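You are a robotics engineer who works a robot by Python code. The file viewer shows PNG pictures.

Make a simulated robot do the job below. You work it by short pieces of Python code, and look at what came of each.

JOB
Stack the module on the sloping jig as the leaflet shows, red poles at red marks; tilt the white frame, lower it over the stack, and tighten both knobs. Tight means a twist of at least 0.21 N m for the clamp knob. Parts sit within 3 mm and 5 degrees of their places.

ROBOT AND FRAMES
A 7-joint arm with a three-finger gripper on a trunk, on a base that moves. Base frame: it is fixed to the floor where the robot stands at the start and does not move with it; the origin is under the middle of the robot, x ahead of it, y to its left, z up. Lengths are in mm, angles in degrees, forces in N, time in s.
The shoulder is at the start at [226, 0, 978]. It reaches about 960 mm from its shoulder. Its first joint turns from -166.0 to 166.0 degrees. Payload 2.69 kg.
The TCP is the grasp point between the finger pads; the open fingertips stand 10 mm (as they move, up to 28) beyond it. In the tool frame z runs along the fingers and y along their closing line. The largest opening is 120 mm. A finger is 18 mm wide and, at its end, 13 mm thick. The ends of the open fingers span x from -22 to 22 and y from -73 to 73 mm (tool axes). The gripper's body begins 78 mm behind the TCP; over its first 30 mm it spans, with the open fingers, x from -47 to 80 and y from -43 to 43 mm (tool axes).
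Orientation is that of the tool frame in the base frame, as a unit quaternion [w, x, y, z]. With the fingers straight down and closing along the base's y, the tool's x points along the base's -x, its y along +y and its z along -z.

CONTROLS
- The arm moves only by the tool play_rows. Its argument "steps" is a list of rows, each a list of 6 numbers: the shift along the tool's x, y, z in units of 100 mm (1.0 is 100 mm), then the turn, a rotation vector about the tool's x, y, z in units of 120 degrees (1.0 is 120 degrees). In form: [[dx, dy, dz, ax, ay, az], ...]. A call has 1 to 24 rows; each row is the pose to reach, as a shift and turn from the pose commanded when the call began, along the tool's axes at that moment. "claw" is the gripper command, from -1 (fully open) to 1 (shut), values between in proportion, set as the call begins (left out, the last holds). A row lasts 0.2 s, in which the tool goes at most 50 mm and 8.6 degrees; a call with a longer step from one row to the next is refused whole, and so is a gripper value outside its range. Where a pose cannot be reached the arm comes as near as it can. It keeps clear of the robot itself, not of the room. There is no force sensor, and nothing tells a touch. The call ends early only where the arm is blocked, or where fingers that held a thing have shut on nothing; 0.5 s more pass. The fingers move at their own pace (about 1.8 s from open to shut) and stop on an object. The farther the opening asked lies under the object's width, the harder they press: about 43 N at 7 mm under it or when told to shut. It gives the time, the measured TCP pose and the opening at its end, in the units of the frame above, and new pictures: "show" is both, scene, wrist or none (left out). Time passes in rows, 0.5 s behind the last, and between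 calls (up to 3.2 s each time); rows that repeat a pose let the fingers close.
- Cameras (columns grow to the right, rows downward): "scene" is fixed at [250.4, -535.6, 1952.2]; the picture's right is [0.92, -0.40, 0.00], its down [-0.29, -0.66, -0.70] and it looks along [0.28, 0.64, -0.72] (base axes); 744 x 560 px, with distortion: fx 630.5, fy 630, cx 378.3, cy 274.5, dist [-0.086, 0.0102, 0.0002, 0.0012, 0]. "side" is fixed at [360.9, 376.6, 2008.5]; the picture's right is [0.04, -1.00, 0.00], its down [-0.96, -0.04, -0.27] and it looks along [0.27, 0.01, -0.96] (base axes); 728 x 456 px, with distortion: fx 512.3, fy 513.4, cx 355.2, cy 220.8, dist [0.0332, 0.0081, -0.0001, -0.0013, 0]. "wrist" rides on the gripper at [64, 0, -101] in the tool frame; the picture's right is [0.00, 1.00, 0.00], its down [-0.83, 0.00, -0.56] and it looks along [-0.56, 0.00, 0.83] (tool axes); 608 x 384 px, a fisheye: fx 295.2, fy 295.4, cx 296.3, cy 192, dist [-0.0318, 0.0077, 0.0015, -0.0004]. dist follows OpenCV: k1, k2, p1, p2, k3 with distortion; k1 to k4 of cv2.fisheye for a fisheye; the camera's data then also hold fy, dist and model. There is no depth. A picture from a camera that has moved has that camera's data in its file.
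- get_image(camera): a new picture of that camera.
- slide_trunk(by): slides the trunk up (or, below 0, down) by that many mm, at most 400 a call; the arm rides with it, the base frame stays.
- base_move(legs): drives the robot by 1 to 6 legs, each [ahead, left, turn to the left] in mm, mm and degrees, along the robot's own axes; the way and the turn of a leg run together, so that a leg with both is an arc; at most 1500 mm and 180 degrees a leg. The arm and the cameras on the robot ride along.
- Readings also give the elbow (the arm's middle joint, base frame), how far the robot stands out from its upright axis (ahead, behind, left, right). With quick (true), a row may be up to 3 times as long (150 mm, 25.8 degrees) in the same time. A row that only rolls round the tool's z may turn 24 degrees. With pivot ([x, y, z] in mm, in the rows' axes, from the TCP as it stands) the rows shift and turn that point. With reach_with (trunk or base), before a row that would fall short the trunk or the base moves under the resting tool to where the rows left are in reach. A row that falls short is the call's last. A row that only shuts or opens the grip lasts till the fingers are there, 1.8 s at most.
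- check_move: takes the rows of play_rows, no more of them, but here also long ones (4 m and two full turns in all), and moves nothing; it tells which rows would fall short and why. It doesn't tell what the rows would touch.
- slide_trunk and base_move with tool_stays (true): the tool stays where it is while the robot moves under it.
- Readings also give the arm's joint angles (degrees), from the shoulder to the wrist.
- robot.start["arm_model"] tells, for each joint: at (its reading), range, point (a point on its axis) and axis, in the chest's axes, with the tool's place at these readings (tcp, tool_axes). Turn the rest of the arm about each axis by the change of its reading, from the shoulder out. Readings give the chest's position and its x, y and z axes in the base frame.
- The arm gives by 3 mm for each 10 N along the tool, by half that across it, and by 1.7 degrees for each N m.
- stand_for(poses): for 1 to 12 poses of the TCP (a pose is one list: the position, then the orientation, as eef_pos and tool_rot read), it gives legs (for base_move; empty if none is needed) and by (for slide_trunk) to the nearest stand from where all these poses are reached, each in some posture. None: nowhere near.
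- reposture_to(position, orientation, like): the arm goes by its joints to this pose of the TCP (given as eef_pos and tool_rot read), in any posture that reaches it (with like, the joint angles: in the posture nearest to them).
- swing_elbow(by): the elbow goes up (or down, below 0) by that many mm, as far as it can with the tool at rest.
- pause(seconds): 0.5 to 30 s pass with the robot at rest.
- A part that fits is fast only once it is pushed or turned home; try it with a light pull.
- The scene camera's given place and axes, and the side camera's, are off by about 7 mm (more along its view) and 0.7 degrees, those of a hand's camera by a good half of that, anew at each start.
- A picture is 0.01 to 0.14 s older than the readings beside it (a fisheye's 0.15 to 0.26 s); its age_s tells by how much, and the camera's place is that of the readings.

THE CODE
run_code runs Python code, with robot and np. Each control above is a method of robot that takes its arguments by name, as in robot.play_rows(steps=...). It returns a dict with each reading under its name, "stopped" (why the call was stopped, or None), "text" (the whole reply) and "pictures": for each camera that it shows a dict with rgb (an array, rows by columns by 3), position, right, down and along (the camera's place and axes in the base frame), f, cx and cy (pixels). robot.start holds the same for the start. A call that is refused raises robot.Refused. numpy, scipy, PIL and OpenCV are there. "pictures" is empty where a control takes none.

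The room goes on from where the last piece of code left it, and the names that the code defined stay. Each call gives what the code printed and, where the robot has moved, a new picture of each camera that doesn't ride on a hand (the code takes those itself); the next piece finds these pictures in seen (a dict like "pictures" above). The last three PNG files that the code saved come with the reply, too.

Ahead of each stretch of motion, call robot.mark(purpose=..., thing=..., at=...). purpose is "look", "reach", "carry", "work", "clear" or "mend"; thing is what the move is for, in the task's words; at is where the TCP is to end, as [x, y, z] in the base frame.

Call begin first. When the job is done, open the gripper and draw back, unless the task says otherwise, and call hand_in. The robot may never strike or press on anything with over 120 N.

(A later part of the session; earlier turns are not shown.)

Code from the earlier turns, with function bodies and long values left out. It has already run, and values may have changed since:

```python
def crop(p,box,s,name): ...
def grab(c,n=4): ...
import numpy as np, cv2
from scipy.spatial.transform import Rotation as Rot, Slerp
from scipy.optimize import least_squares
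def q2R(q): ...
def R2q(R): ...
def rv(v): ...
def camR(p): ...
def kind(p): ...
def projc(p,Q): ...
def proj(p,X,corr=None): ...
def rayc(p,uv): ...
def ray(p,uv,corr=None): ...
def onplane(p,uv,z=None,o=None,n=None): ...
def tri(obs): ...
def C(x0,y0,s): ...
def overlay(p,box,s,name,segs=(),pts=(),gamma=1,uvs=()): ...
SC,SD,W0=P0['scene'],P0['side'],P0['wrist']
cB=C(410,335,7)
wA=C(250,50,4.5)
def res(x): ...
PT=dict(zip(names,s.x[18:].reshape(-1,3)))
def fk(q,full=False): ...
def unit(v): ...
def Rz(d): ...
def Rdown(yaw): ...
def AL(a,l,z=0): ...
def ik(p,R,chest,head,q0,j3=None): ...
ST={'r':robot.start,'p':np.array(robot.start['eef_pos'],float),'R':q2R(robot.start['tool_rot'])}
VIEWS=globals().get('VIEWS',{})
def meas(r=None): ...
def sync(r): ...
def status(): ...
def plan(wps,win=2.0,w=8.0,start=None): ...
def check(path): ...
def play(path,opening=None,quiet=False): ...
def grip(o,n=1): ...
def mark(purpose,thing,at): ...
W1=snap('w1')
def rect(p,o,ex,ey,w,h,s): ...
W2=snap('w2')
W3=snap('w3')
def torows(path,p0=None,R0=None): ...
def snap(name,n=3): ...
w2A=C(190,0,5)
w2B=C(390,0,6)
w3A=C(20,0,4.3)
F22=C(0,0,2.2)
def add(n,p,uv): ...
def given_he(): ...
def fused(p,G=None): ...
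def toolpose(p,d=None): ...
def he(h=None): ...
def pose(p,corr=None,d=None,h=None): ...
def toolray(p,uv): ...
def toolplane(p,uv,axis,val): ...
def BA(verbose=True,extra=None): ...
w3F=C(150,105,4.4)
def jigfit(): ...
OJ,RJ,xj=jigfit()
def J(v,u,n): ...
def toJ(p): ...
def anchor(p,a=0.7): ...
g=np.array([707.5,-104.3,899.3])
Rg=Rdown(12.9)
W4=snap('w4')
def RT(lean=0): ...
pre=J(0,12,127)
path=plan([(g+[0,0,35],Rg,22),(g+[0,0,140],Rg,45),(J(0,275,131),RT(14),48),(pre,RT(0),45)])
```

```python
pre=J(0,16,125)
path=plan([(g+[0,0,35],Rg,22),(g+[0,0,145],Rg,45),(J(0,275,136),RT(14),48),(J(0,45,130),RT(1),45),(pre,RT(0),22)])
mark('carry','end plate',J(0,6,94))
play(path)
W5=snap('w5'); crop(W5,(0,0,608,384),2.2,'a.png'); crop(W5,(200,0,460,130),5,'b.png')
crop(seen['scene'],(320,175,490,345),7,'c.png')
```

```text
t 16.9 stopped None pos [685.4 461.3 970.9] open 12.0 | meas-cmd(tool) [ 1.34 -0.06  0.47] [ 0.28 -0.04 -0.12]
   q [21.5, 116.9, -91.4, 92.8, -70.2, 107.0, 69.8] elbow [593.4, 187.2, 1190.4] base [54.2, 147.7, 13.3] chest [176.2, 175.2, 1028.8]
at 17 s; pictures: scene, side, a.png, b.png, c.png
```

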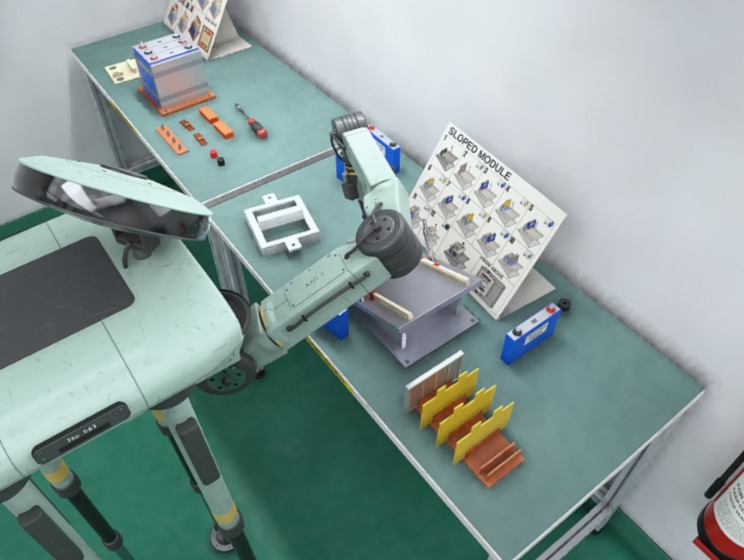

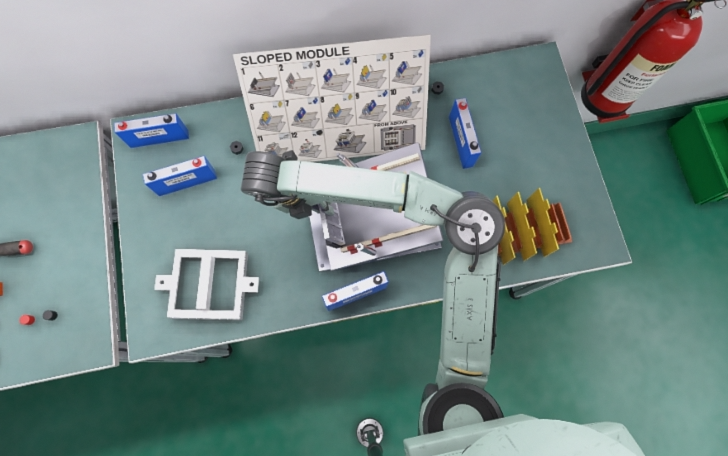

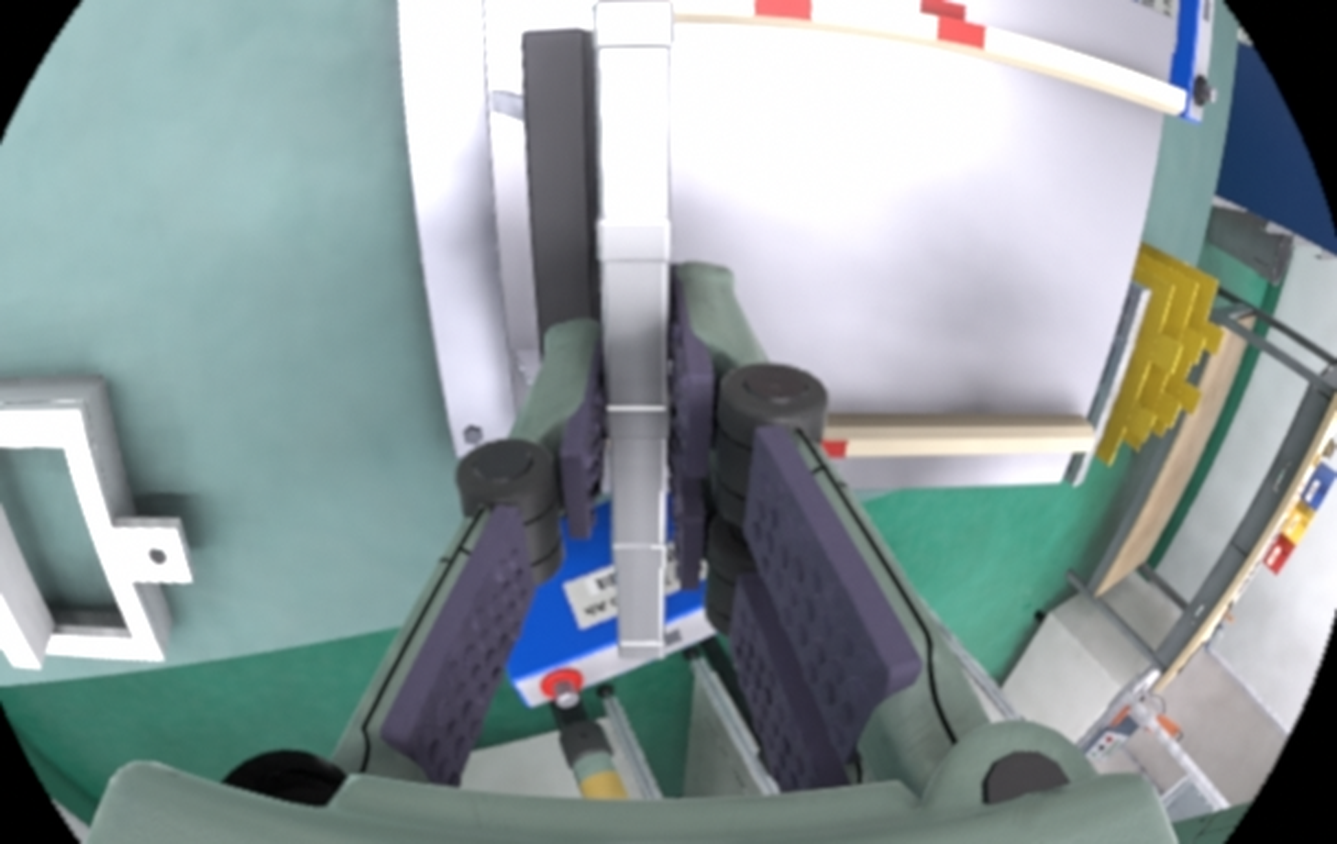

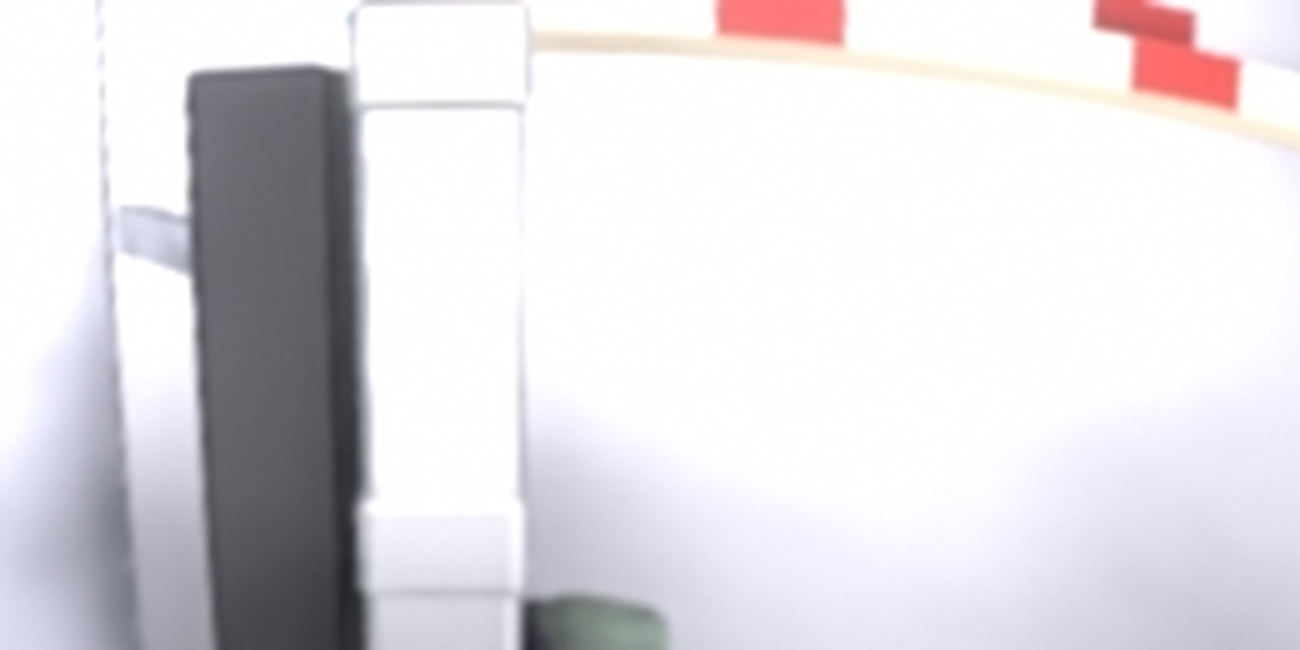

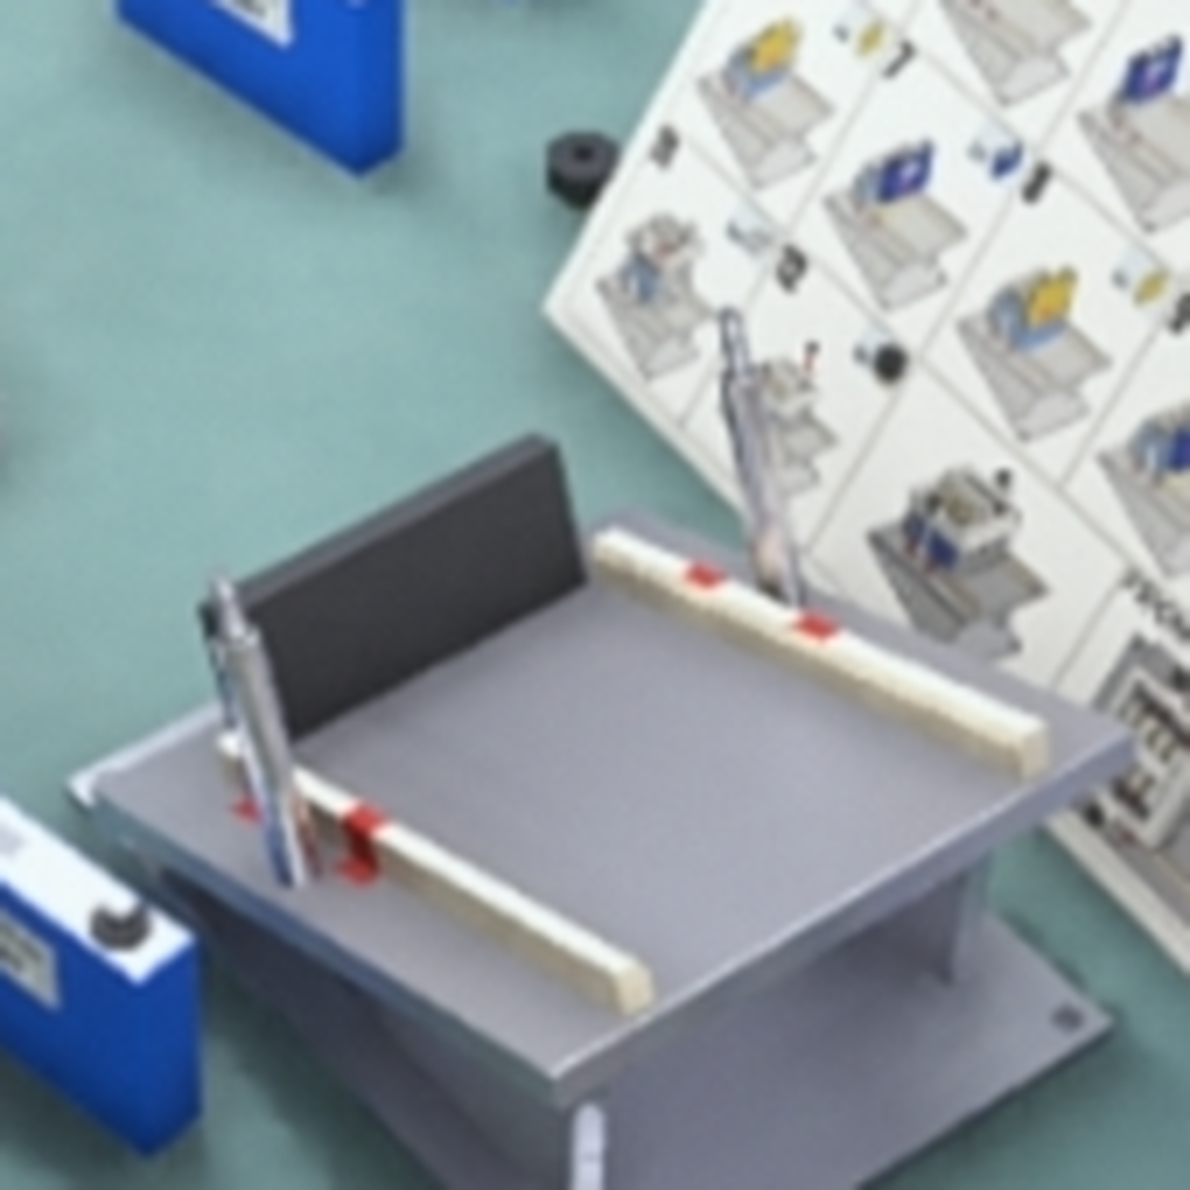

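```python
w5B=C(200,0,5)
for n,uv in {'stop_tfb':(189,73),'stop_tff':(322,65),'mk_f4':(1186,76)}.items(): add(n,W5,w5B(*uv))
for n,uv in {'scr_nl':(473,434),'F_hr':(157.5,555.5),'F_nr':(165,660),'F_fr':(82,409),'A_t1':(526,708),'A_t2':(511,681),'Y1_n':(1108,464),'Y1_f':(1181,267)}.items():
    print(n,proj(W5,PT[n])[0]-F22(*uv))
    if n[0]!='Y': add(n,W5,F22(*uv))
for n,uv in {'Y2_f':(106,110),'Y3_f':(303,46),'Y2_n':(291,630),'Y1_n':(173,611),'Y3_fb':(451,37.5),'Y2_tab1':(79,305),'Y2_tab2':(115,405),'Y2_tab3':(174,535),'Y2_tab4':(213,601)}.items(): add(n,W4,F22(*uv))
BA(False); OJ,RJ,xj=jigfit()
def jigsegs():
    dw,dl,dh,mv,mn,m1,mp,sw,sh,st,pv,pu,pn=xj[5:]; S=[]
    def loop(P): S.extend([(P[i],P[(i+1)%len(P)]) for i in range(len(P))])
    loop([J(-dw,-dl,0),J(dw,-dl,0),J(dw,dh,0),J(-dw,dh,0)])
    loop([J(-sw,0,sh),J(sw,0,sh),J(sw,-st,sh),J(-sw,-st,sh)])
    for s in (-1,1):
        loop([J(s*(mv-4),0,mn),J(s*(mv+4),0,mn),J(s*(mv+4),dh-4,mn),J(s*(mv-4),dh-4,mn)])
        S.append((J(s*75,0,0),J(s*75,dh-4,0),(0,160,255))); S.append((J(s*pv,pu,0),J(s*pv,pu,pn)))
    return S
overlay(W5,(300,130,608,260),4.4,'a.png',jigsegs());overlay(W5,(200,0,580,130),3.6,'b.png',jigsegs())
t,R=toolpose(W5); print('tool in jig',toJ(t),np.degrees(Rot.from_matrix(RT(0).T@R).as_rotvec()))
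t4,R4=toolpose(W4); zt=t4[2]-np.mean([PT['E2'+k][2] for k in ['_fl','_fr','_nl','_nr']]); print('top z in tool',zt,t4)
print(toolplane(W4,[F22(596,2),F22(671,2),F22(619,659),F22(665,658),F22(637,408),F22(637,437)],2,zt))
SC3=grab('scene'); overlay(SC3,(440,400,540,500),11,'c.png')
print({n:PT[n][2].round(1) for n in PT if '_b' in n or '_nb' in n or '_fb' in n or '_t' in n})
```

```text
scr_nl [-0.2  -0.79]
F_hr [0.88 0.21]
F_nr [ 1.21 -0.1 ]
F_fr [-0.08  2.37]
A_t1 [ 0.78 -1.27]
A_t2 [ 0.21 -0.39]
Y1_n [0.89 0.54]
Y1_f [-2.99  8.26]
rms 0.5876524433776589
[[ 1.64 -7.1   5.66 -0.81  0.36  0.04]
 [-0.93 -1.82 -6.19 -0.02  0.13  0.16]
 [ 1.25  2.32  2.5  -0.25  0.25  0.06]
 [-0.38  0.07  0.29  0.    0.04  0.  ]
 [-0.2   0.05  0.52  0.04 -0.09 -0.01]
 [ 0.01 -0.03 -0.22  0.01 -0.03  0.15]
 [ 0.43 -0.47 -0.49 -0.01 -0.03 -0.1 ]
 [ 0.08  0.62 -0.41 -0.    0.01  0.  ]
 [-0.05 -0.36  0.19  0.03 -0.01 -0.04]]
he sd [0.46 0.45 1.71 0.06 0.07 0.08]
[690.87 431.82 848.79  13.03  21.05 117.14  39.94 229.55  81.99  17.12  26.7   30.25  71.43  58.23  14.05 102.01  72.04 112.23]
{'deck_nh': [-0.2, -0.6, -0.1], 'deck_fh': [0.1, 0.6, -0.6], 'deck_nl': [0.7, 0.7, -1.8], 'deck_fl': [0.4, -0.7, -0.4], 'mk_n1': [0.1, 0.1, -0.6], 'mk_f2': [0.4, 0.0, -0.1], 'mk_n3': [0.3, -0.2, 0.5], 'mk_f4': [0.1, 0.2, 0.2], 'stop_bn': [0.8, 0.8, -0.7], 'stop_bf': [-0.9, -0.6, 2.2], 'stop_tnf': [-1.4, -0.1, 0.9], 'stop_tff': [0.2, -0.1, -0.7], 'stop_tnb': [0.1, -0.1, 0.2], 'stop_tfb': [0.3, 0.1, -0.4], 'postn_tip': [-0.3, 0.6, -1.8], 'postf_tip': [-0.3, -0.6, 1.8]}
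tool in jig [  0.89  15.05 124.15] [ 0.24  0.07 -0.27]
top z in tool 2.6834139007978592 [ 707.75 -103.52  898.58]
[[ 72.97  -5.63   2.68]
 [ 72.8    5.42   2.68]
 [-75.7   -6.33   2.68]
 [-75.23   5.76   2.68]
 [  1.94  -0.25   2.68]
 [ -4.55  -0.35   2.68]]
{'A_t1': np.float64(890.1), 'A_t2': np.float64(889.8), 'A_t3': np.float64(890.6), 'A_t4': np.float64(890.6), 'A_b1': np.float64(802.8), 'A_b4': np.float64(803.9), 'postf_tip': np.float64(981.3), 'postn_base': np.float64(874.2), 'C_t1': np.float64(889.0), 'C_t4': np.float64(885.1), 'C_t3': np.float64(890.2), 'C_b4': np.float64(802.8), 'C_b1': np.float64(802.0), 'B_t4': np.float64(889.9), 'B_t3': np.float64(890.6), 'B_b4': np.float64(803.0), 'B_t1': np.float64(889.3), 'B_b1': np.float64(800.3), 'Y3_nb': np.float64(804.5), 'Y2_nb': np.float64(805.1), 'leaf_tl': np.float64(1063.2), 'leaf_tr': np.float64(1064.1), 'leaf_bl': np.float64(804.0), 'leaf_br': np.float64(805.5), 'postn_tip': np.float64(977.5), 'stop_tnf': np.float64(904.0), 'stop_tnb': np.float64(898.3), 'stop_bn': np.float64(847.9), 'stop_bf': np.float64(851.0), 'stop_tff': np.float64(902.5), 'stop_tfb': np.float64(897.7), 'D_t1': np.float64(889.2), 'D_t2': np.float64(891.3), 'D_b1': np.float64(801.1), 'Y2_tab1': np.float64(914.0), 'Y2_tab2': np.float64(914.3), 'Y2_tab3': np.float64(914.7), 'Y2_tab4': np.float64(914.7), 'Y3_fb': np.float64(806.7)}
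at 17 s; pictures: a.png, b.png, c.png
```

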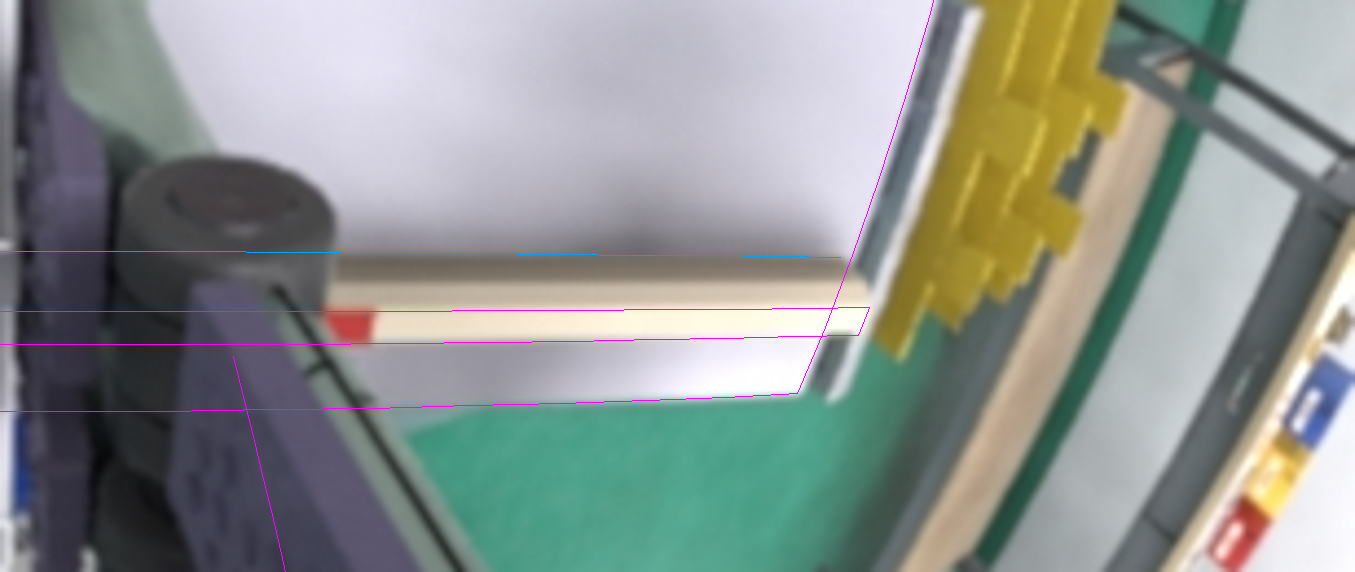

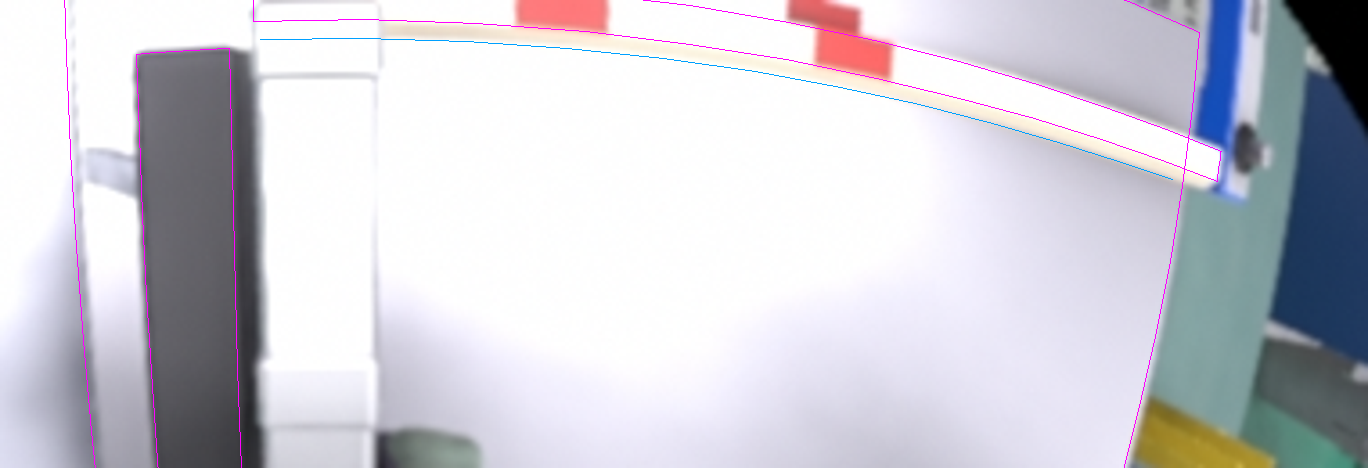

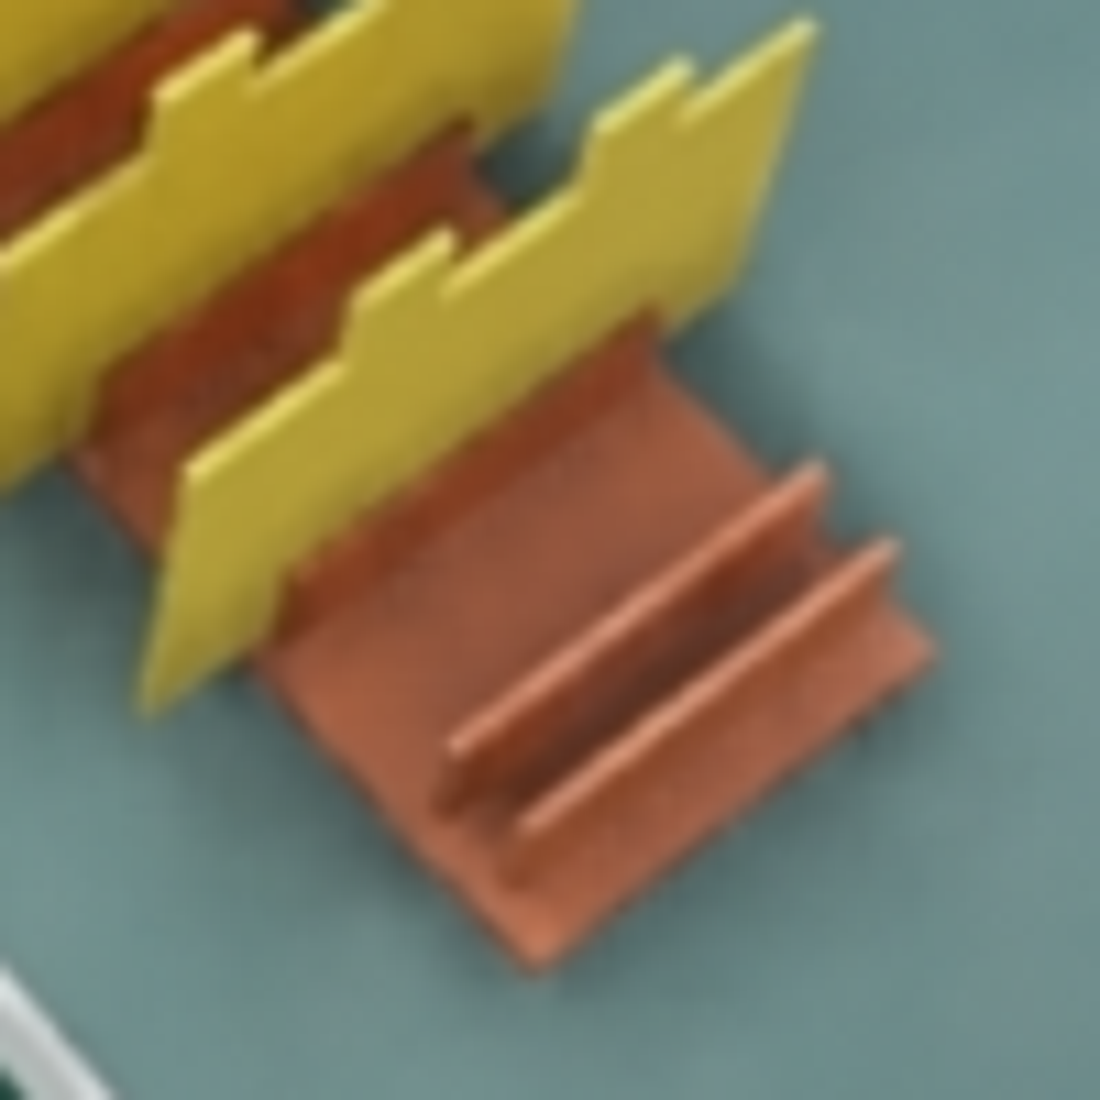

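```python
anchor(W5,1.0)
tgt=J(1.1,5.8,93.3)
mark('carry','end plate',tgt)
play(plan([(J(1.1,10,112),RT(0),10),(J(1.1,8.5,95),RT(0),8),(tgt,RT(0),3)]))
W6=snap('w6'); t,R=toolpose(W6); print('tool in jig',toJ(t),np.degrees(Rot.from_matrix(RT(0).T@R).as_rotvec()))
overlay(W6,(0,0,608,384),2.2,'a.png',jigsegs())
```

```text
anchor [ 0.78  0.66 -1.29] [0.22 0.08 0.22]
t 18.5 stopped None pos [685.6 457.6 939.4] open 12.0 | meas-cmd(tool) [-0.42  2.19 -0.71] [-0.53  0.   -0.18]
   q [21.7, 115.0, -93.7, 95.2, -72.2, 104.9, 71.2] elbow [605.1, 185.2, 1178.0] base [54.2, 147.7, 13.3] chest [175.9, 175.1, 1029.0]
tool in jig [ 0.28  7.83 94.26] [-0.5   0.04 -0.17]
at 19 s; pictures: scene, side, a.png
```

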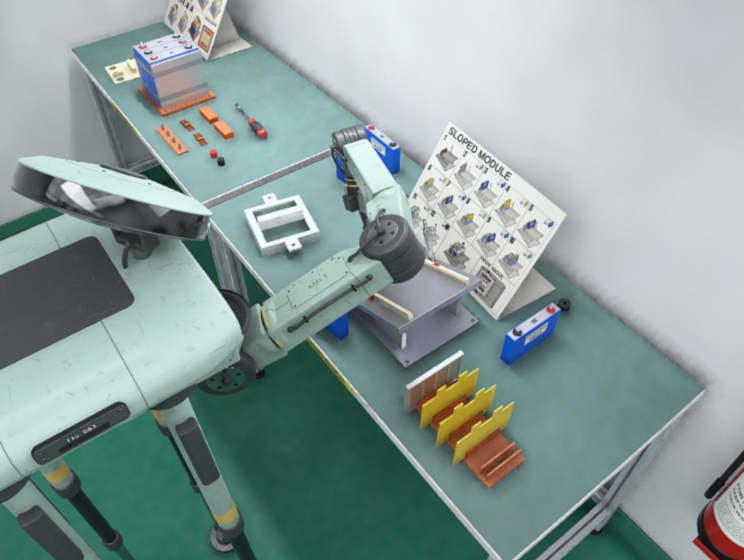

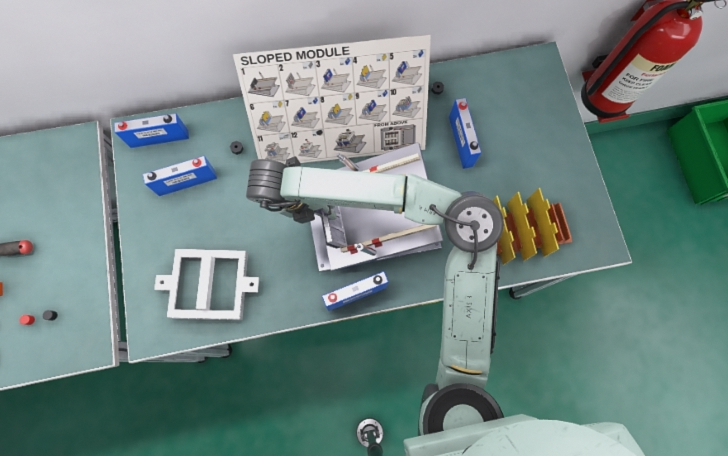

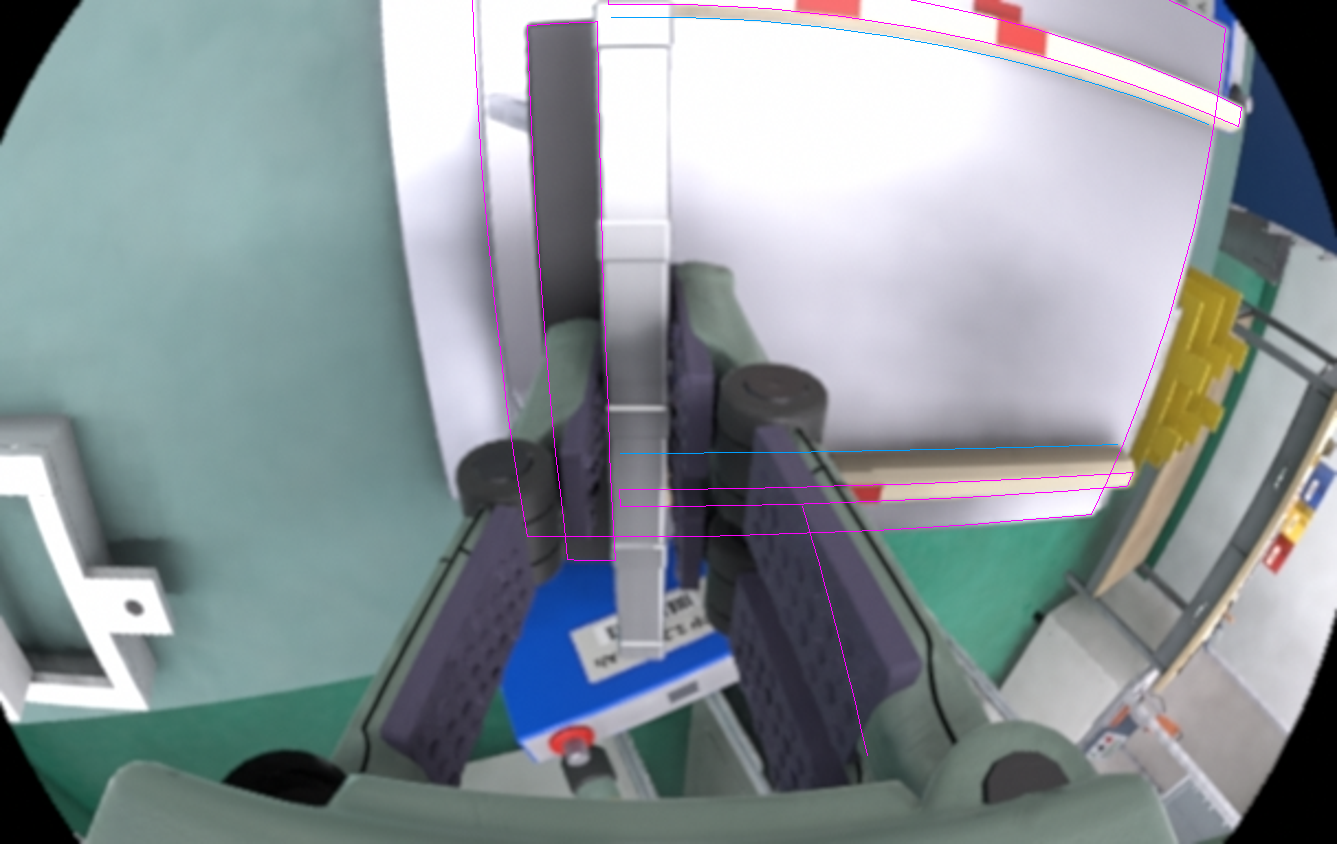

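```python
cAc=np.mean([PT['A_t%d'%i] for i in (1,2,3,4)],0); d=PT['A_t3']+PT['A_t4']-PT['A_t1']-PT['A_t2']; yA=np.degrees(np.arctan2(d[1],d[0])); print(cAc,yA,np.linalg.norm(d)/2)
path=plan([(J(1,6,140),RT(0),25),([640,445,1035],Rz(-15)@RT(6),45),([535,388,1035],Rdown(yA+10),45),(cAc+[0,0,80],Rdown(yA),35)])
r=check(path+plan([(cAc+[0,0,5],Rdown(yA),25)],start=path[-1]))
print([round(np.linalg.norm(p+R@[0,0,27]-PT['postn_tip'])) for p,R in path])
```

```text
[519.68 382.22 890.27] -66.39858017201895 147.2516499640697
20 rows: every row is in reach
[128, 124, 113, 93, 76, 63, 53, 46, 45, 49, 58, 64, 70, 80, 85]
at 19 s; pictures: scene, side
```

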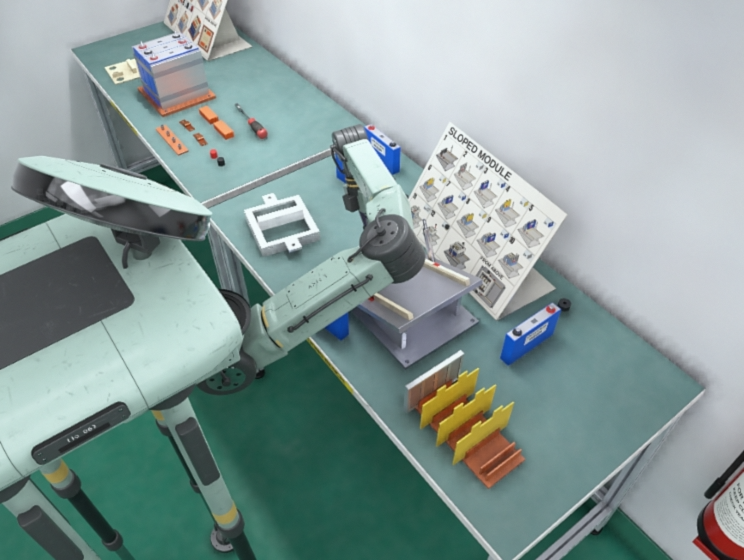

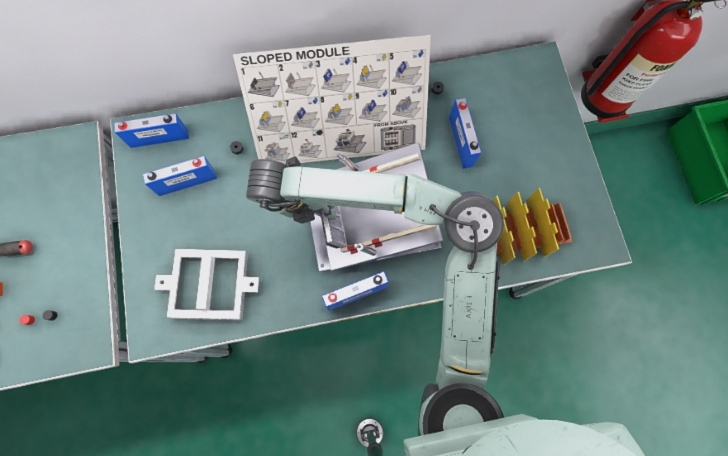

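```python
mark('clear','end plate',J(1,6,140))
grip(24)
mark('reach','cell',cAc+[0,0,5])
play(path,52)
W7=snap('w7'); 
def boxsegs(c,R,hx,hy,h,col=(255,0,255)):
    T=[c+R@[sx*hx,sy*hy,0] for sx,sy in [(1,1),(1,-1),(-1,-1),(-1,1)]]; B=[t+R@[0,0,h] for t in T]
    return [(T[i],T[(i+1)%4],col) for i in range(4)]+[(B[i],B[(i+1)%4],(0,200,255)) for i in range(4)]+[(T[i],B[i],(0,200,255)) for i in range(4)]
S=boxsegs(cAc,Rdown(yA),74,13.5,88)+boxsegs(J(0,6,91),RT(0),74,6,91)
overlay(W7,(0,0,608,384),2.2,'a.png',S)
overlay(grab('scene'),(335,205,455,325),9,'b.png',S);overlay(grab('side'),(280,150,400,280),8,'c.png',S)
```

```text
t 19.3 stopped None pos [685.6 456.7 936. ] open 23.5 | meas-cmd(tool) [-0.62  1.78  2.78] [-0.53 -0.02 -0.06]
   q [21.6, 114.9, -93.9, 95.2, -72.3, 104.8, 71.3] elbow [601.7, 187.1, 1175.5] base [54.2, 147.7, 13.3] chest [176.0, 175.2, 1028.9]
t 22.8 stopped None pos [518.6 383.  970.5] open 51.7 | meas-cmd(tool) [-1.14  0.68 -0.23] [-0.03  0.16 -0.07]
   q [52.0, 114.6, -66.5, 132.2, -56.5, 89.6, 165.0] elbow [545.3, 22.6, 1192.1] base [54.2, 147.7, 13.3] chest [175.7, 175.4, 1028.9]
at 23 s; pictures: scene, side, a.png, b.png, c.png
```

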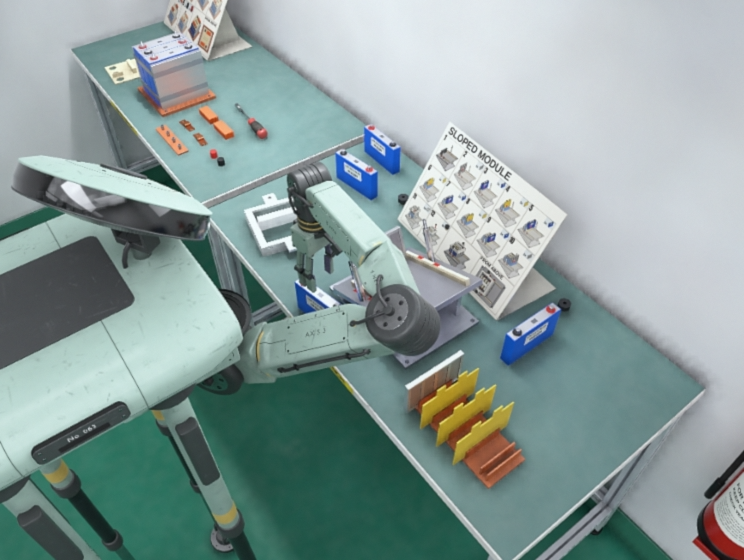

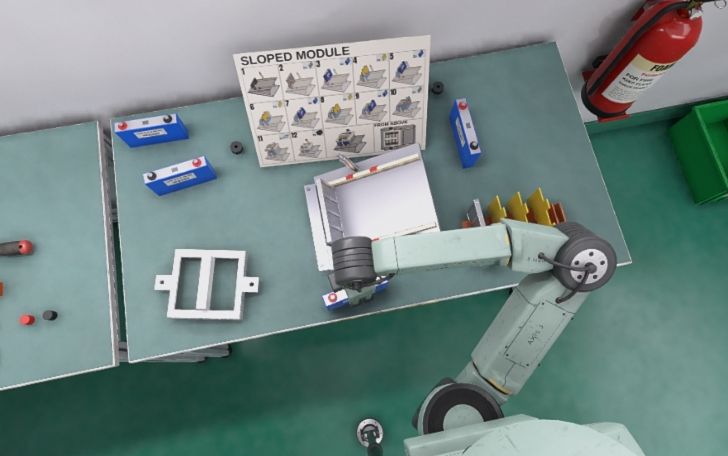

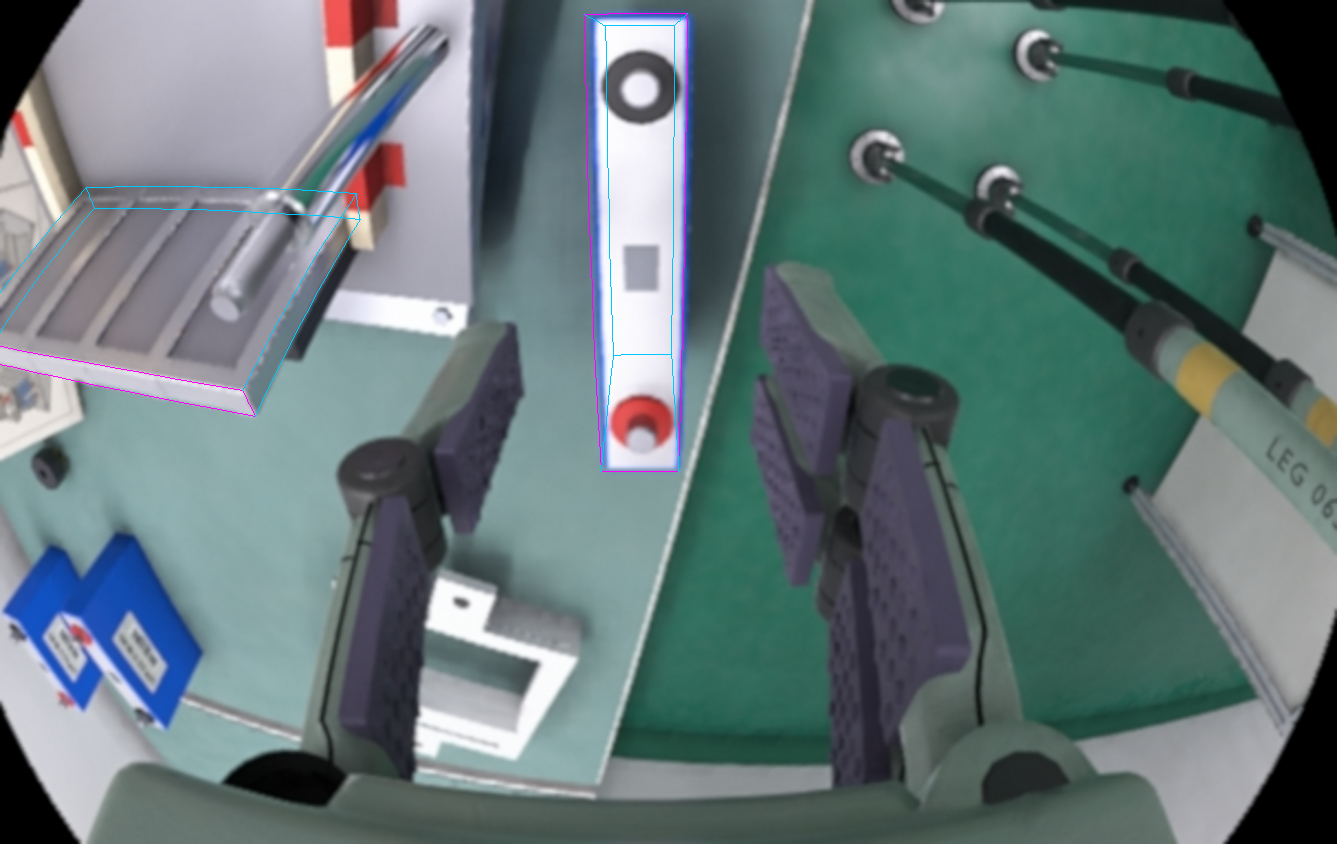

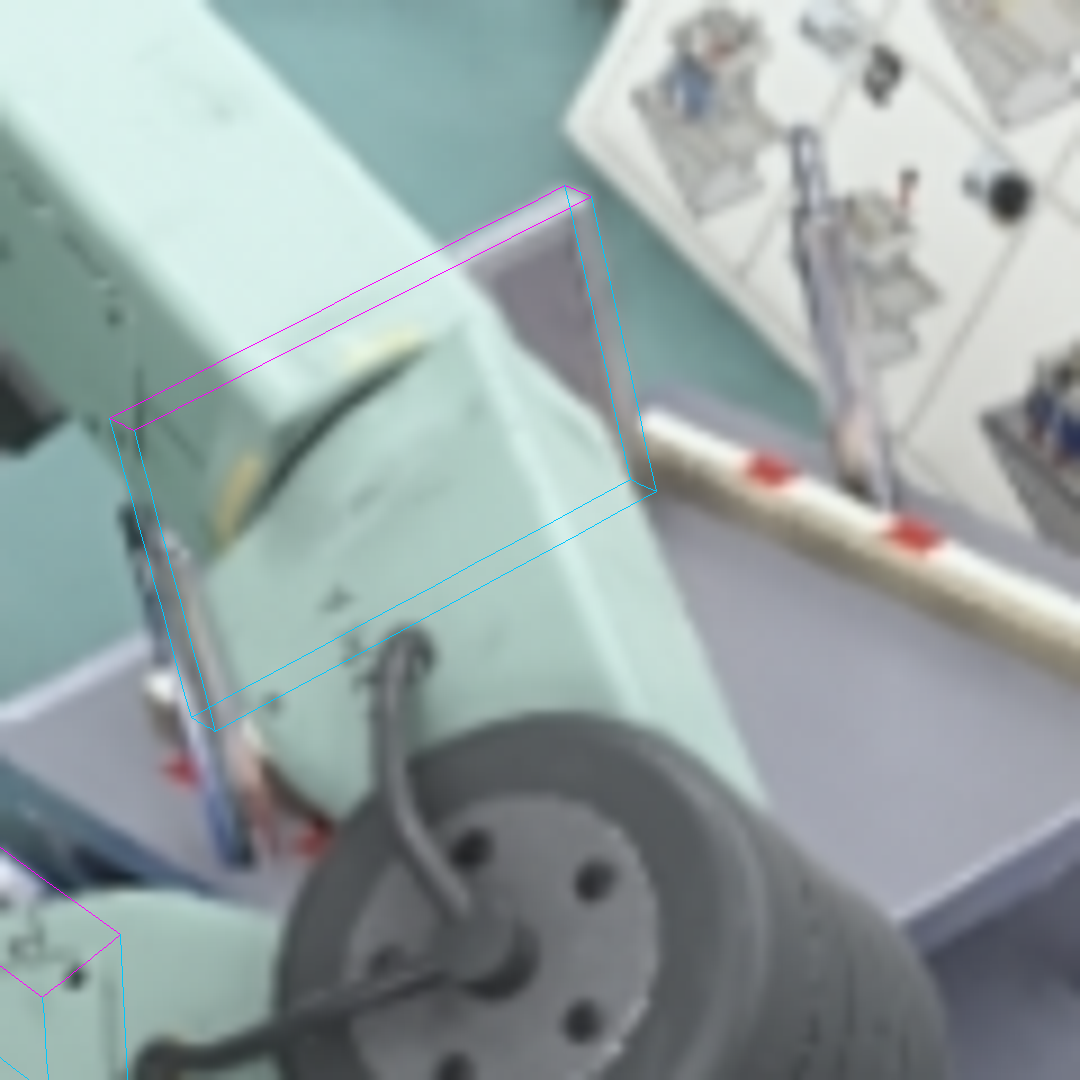

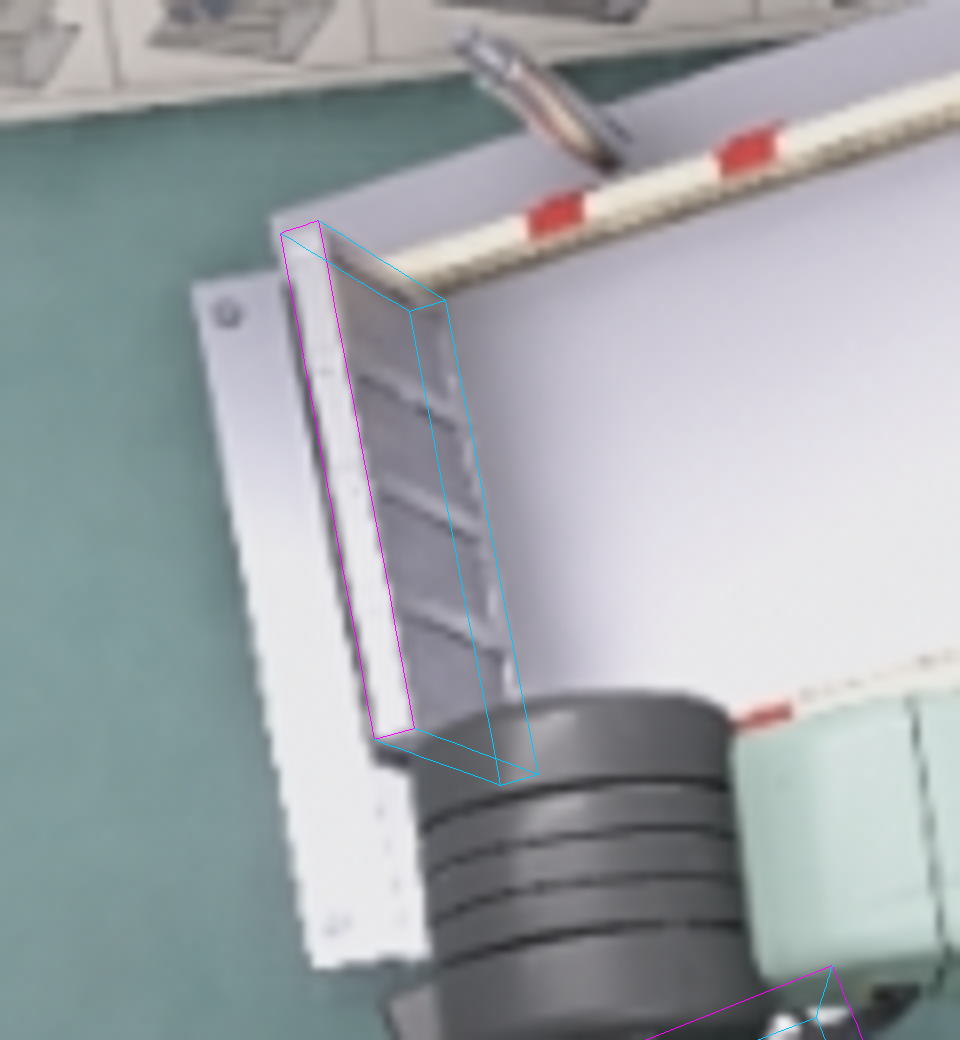

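```python
for n,uv in {'A_t3':(589.5,13),'A_t4':(693,13),'A_t2':(603,471),'A_t1':(680,471),'postn_tip':(226,305),'scr_nl':(442,316),'base_nl':(467,337),'F_hr':(461,603),'F_nr':(579,657),'F_nl':(516,759),'B_b1':(203,655),'B_t1':(166,729),'knobL':(44,469),'leaf_bl':(87,421),'B_b4':(128,533)}.items():
    print(n,proj(W7,PT[n])[0]-F22(*uv))
    if n!='base_nl': add(n,W7,F22(*uv))
BA(False); OJ,RJ,xj=jigfit()
def fkw(q,r=None):
    r=r or ST['r']; A=np.array(r['chest axes']).T; p,R=fk(q); return np.array(r['chest position'])+A@p, A@R
for k in ['w4','w5','w6','w7']:
    p=VIEWS[k]; t,R=toolpose(p); f,Rf=fkw(p['q']); print(k,'true-fk',t-f,np.degrees(Rot.from_matrix(R@Rf.T).as_rotvec()),'true-cmd',t-p['cmd'][0],np.degrees(Rot.from_matrix(R@p['cmd'][1].T).as_rotvec()))
for q in [W5['q'],W6['q'],[21.6, 114.9, -93.9, 95.2, -72.3, 104.8, 71.3]]:
    f,Rf=fkw(q); print(toJ(f),np.degrees(Rot.from_matrix(RT(0).T@Rf).as_rotvec()))
print([PT['A_t%d'%i] for i in (1,2,3,4)])
crop(W7,(80,0,330,230),5,'a.png')
```

```text
A_t3 [-0.67  1.11]
A_t4 [-4.23  0.97]
A_t2 [ 0.58 -0.97]
A_t1 [-1.84 -0.03]
postn_tip [ 0.92 -4.93]
scr_nl [-0.37 -0.27]
base_nl [-0.83 -0.15]
F_hr [ 0.16 -0.14]
F_nr [-0.27  0.33]
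F_nl [-0.38  0.51]
B_b1 [ 0.3  -1.32]
B_t1 [0.6  0.21]
knobL [0.82 1.13]
leaf_bl [-1.26 -1.36]
B_b4 [2.91 1.64]
rms 0.6903584432917165
[[ 1.11 -7.04  6.45 -0.82  0.37 -0.  ]
 [-0.64 -1.14 -5.35 -0.    0.12  0.13]
 [ 1.3   1.77  3.08 -0.29  0.21 -0.  ]
 [-0.42  0.28  0.31 -0.01  0.05 -0.02]
 [-0.27  0.08  0.65  0.01 -0.03 -0.02]
 [-0.17 -0.17 -0.04  0.   -0.04  0.15]
 [ 0.41  0.08 -0.92  0.1   0.07  0.06]
 [ 0.27 -0.53 -0.34  0.03 -0.06 -0.11]
 [ 0.15  0.55 -0.21  0.02  0.   -0.01]
 [-0.05 -0.42  0.45  0.04 -0.02 -0.03]]
he sd [0.35 0.35 1.56 0.05 0.06 0.07]
[690.53 431.81 848.73  13.05  21.02 117.05  39.88 229.5   82.04  17.    26.83  30.16  71.46  57.96  14.11 102.16  71.98 113.04]
{'deck_nh': [-0.2, -0.6, -0.1], 'deck_fh': [0.2, 0.6, -0.6], 'deck_nl': [0.7, 0.7, -2.0], 'deck_fl': [0.4, -0.7, -0.5], 'mk_n1': [0.2, 0.0, -0.4], 'mk_f2': [0.3, 0.1, -0.0], 'mk_n3': [0.4, -0.3, 0.5], 'mk_f4': [0.2, 0.2, -0.0], 'stop_bn': [0.8, 0.6, -0.4], 'stop_bf': [-0.9, -0.5, 1.9], 'stop_tnf': [-1.3, -0.2, 1.1], 'stop_tff': [0.3, 0.1, -0.9], 'stop_tnb': [0.2, -0.3, 0.4], 'stop_tfb': [0.3, 0.3, -0.6], 'postn_tip': [-0.6, 0.5, -0.8], 'postf_tip': [-0.6, -0.5, 0.8]}
w4 true-fk [-0.54  0.55 -1.53] [ 0.05 -0.03  0.05] true-cmd [ 0.34  0.82 -0.55] [-0.33 -0.13 -0.05]
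w5 true-fk [-0.6  -0.42 -0.84] [-0.11  0.03  0.21] true-cmd [ 0.7   0.59 -1.21] [0.2  0.09 0.22]
w6 true-fk [-0.51  0.18 -0.5 ] [-0.01  0.09  0.07] true-cmd [-0.42 -1.61  1.55] [-0.49 -0.08  0.17]
w7 true-fk [-1.44  0.09 -1.82] [0.11 0.08 0.09] true-cmd [-1.44  0.88 -0.4 ] [-0.13  0.03  0.12]
[  1.81  15.21 125.14] [ 0.31  0.03 -0.04]
[ 1.13  8.23 94.62] [-0.53  0.09 -0.06]
[ 1.34  7.45 93.05] [-0.6   0.07 -0.01]
[array([478.26, 444.55, 889.67]), array([502.11, 454.32, 889.86]), array([560.89, 319.49, 890.24]), array([537.18, 309.36, 890.71])]
at 23 s; pictures: a.png
```

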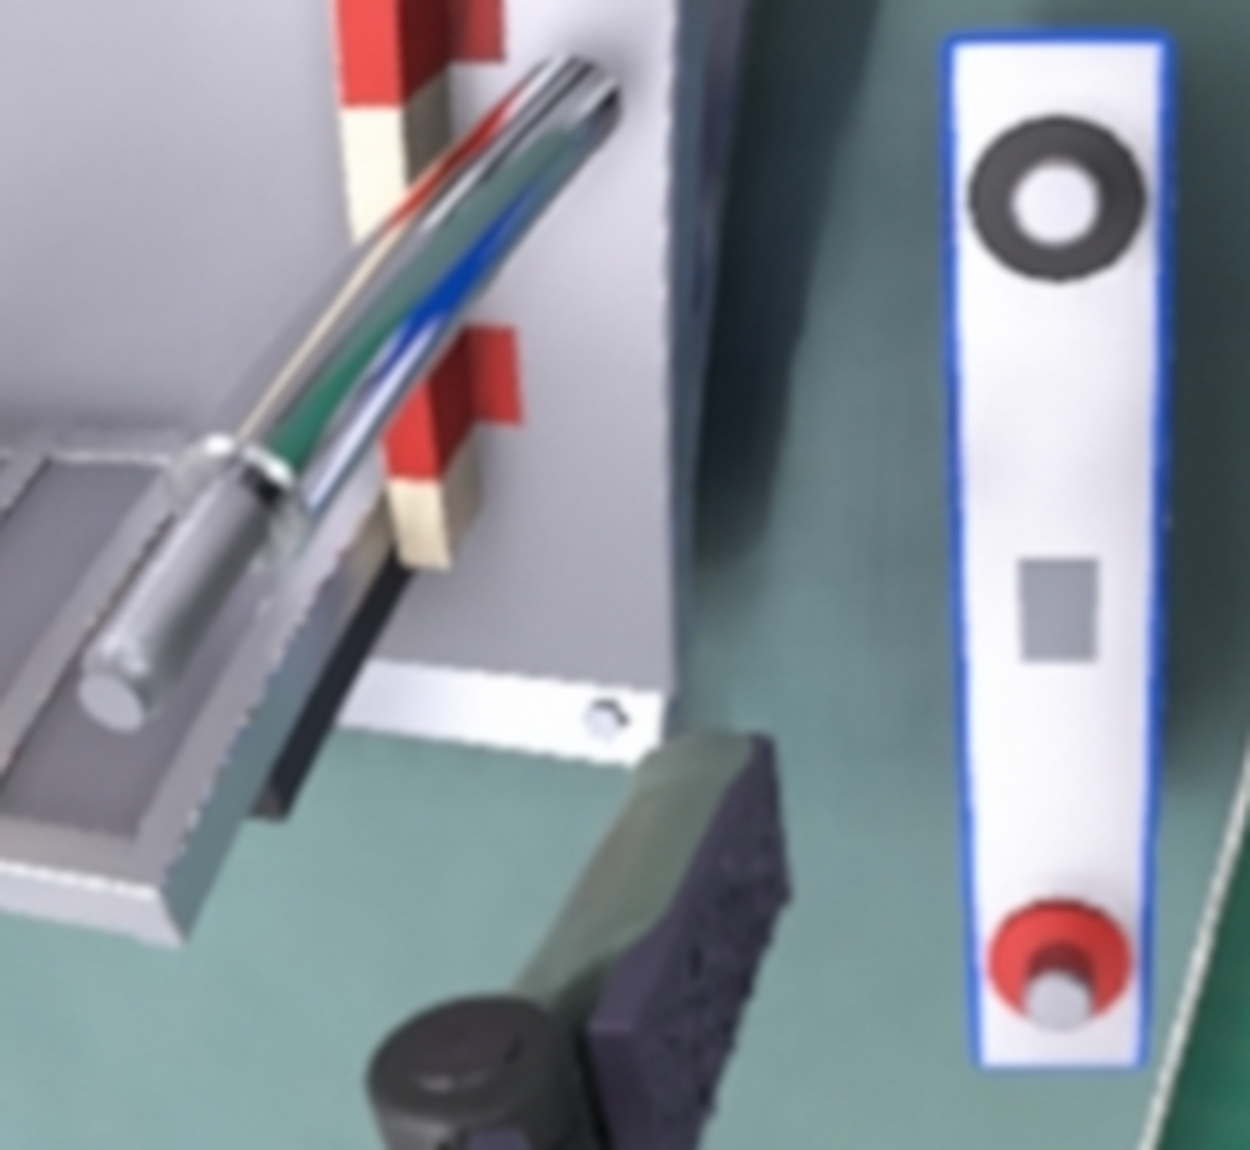

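```python
w7A=C(80,0,5)
c4=onplane(W7,[w7A(941,31),w7A(1176,31),w7A(1148,1069),w7A(973,1069)],890.1); print(c4,c4.mean(0),onplane(W7,w7A(1059,610),890.3))
d=c4[0]+c4[1]-c4[2]-c4[3]; yA=np.degrees(np.arctan2(d[1],d[0])); print(yA,np.linalg.norm(d)/2,np.linalg.norm(c4[0]-c4[1]),np.linalg.norm(c4[2]-c4[3]))
anchor(W7,0.7)
g=c4.mean(0)+[0,0,5.5];Rg=Rdown(yA)
mark('reach','cell',g)
play(plan([(g,Rg,25)]),46)
grip(0)
W8=snap('w8'); crop(W8,(0,0,608,384),2.2,'a.png')
```

```text
[[560.98 319.55 890.1 ]
 [536.34 308.94 890.1 ]
 [477.98 443.59 890.1 ]
 [502.4  454.21 890.1 ]] [519.43 381.57 890.1 ] [519.25 381.8  890.3 ]
-66.530021214774 146.8027491534506 26.831715894214017 26.62819410245232
anchor [-1.44  0.88 -0.4 ] [-0.13  0.03  0.12]
t 24.3 stopped None pos [520.4 380.7 896.4] open 47.1 | meas-cmd(tool) [ 1.19 -0.54 -0.8 ] [0.09 0.35 0.21]
   q [50.8, 111.7, -77.4, 137.8, -66.4, 82.4, 167.9] elbow [559.3, 22.8, 1166.9] base [54.2, 147.7, 13.3] chest [175.5, 174.8, 1027.8]
t 25.3 stopped None pos [520.7 382.4 897.7] open 0.0 | meas-cmd(tool) [-0.25 -1.5  -2.1 ] [0.03 0.25 0.31]
   q [50.8, 111.7, -77.3, 137.7, -66.2, 82.5, 167.9] elbow [557.0, 23.1, 1168.5] base [54.2, 147.7, 13.3] chest [175.7, 175.4, 1027.4]
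at 25 s; pictures: scene, side, a.png
```

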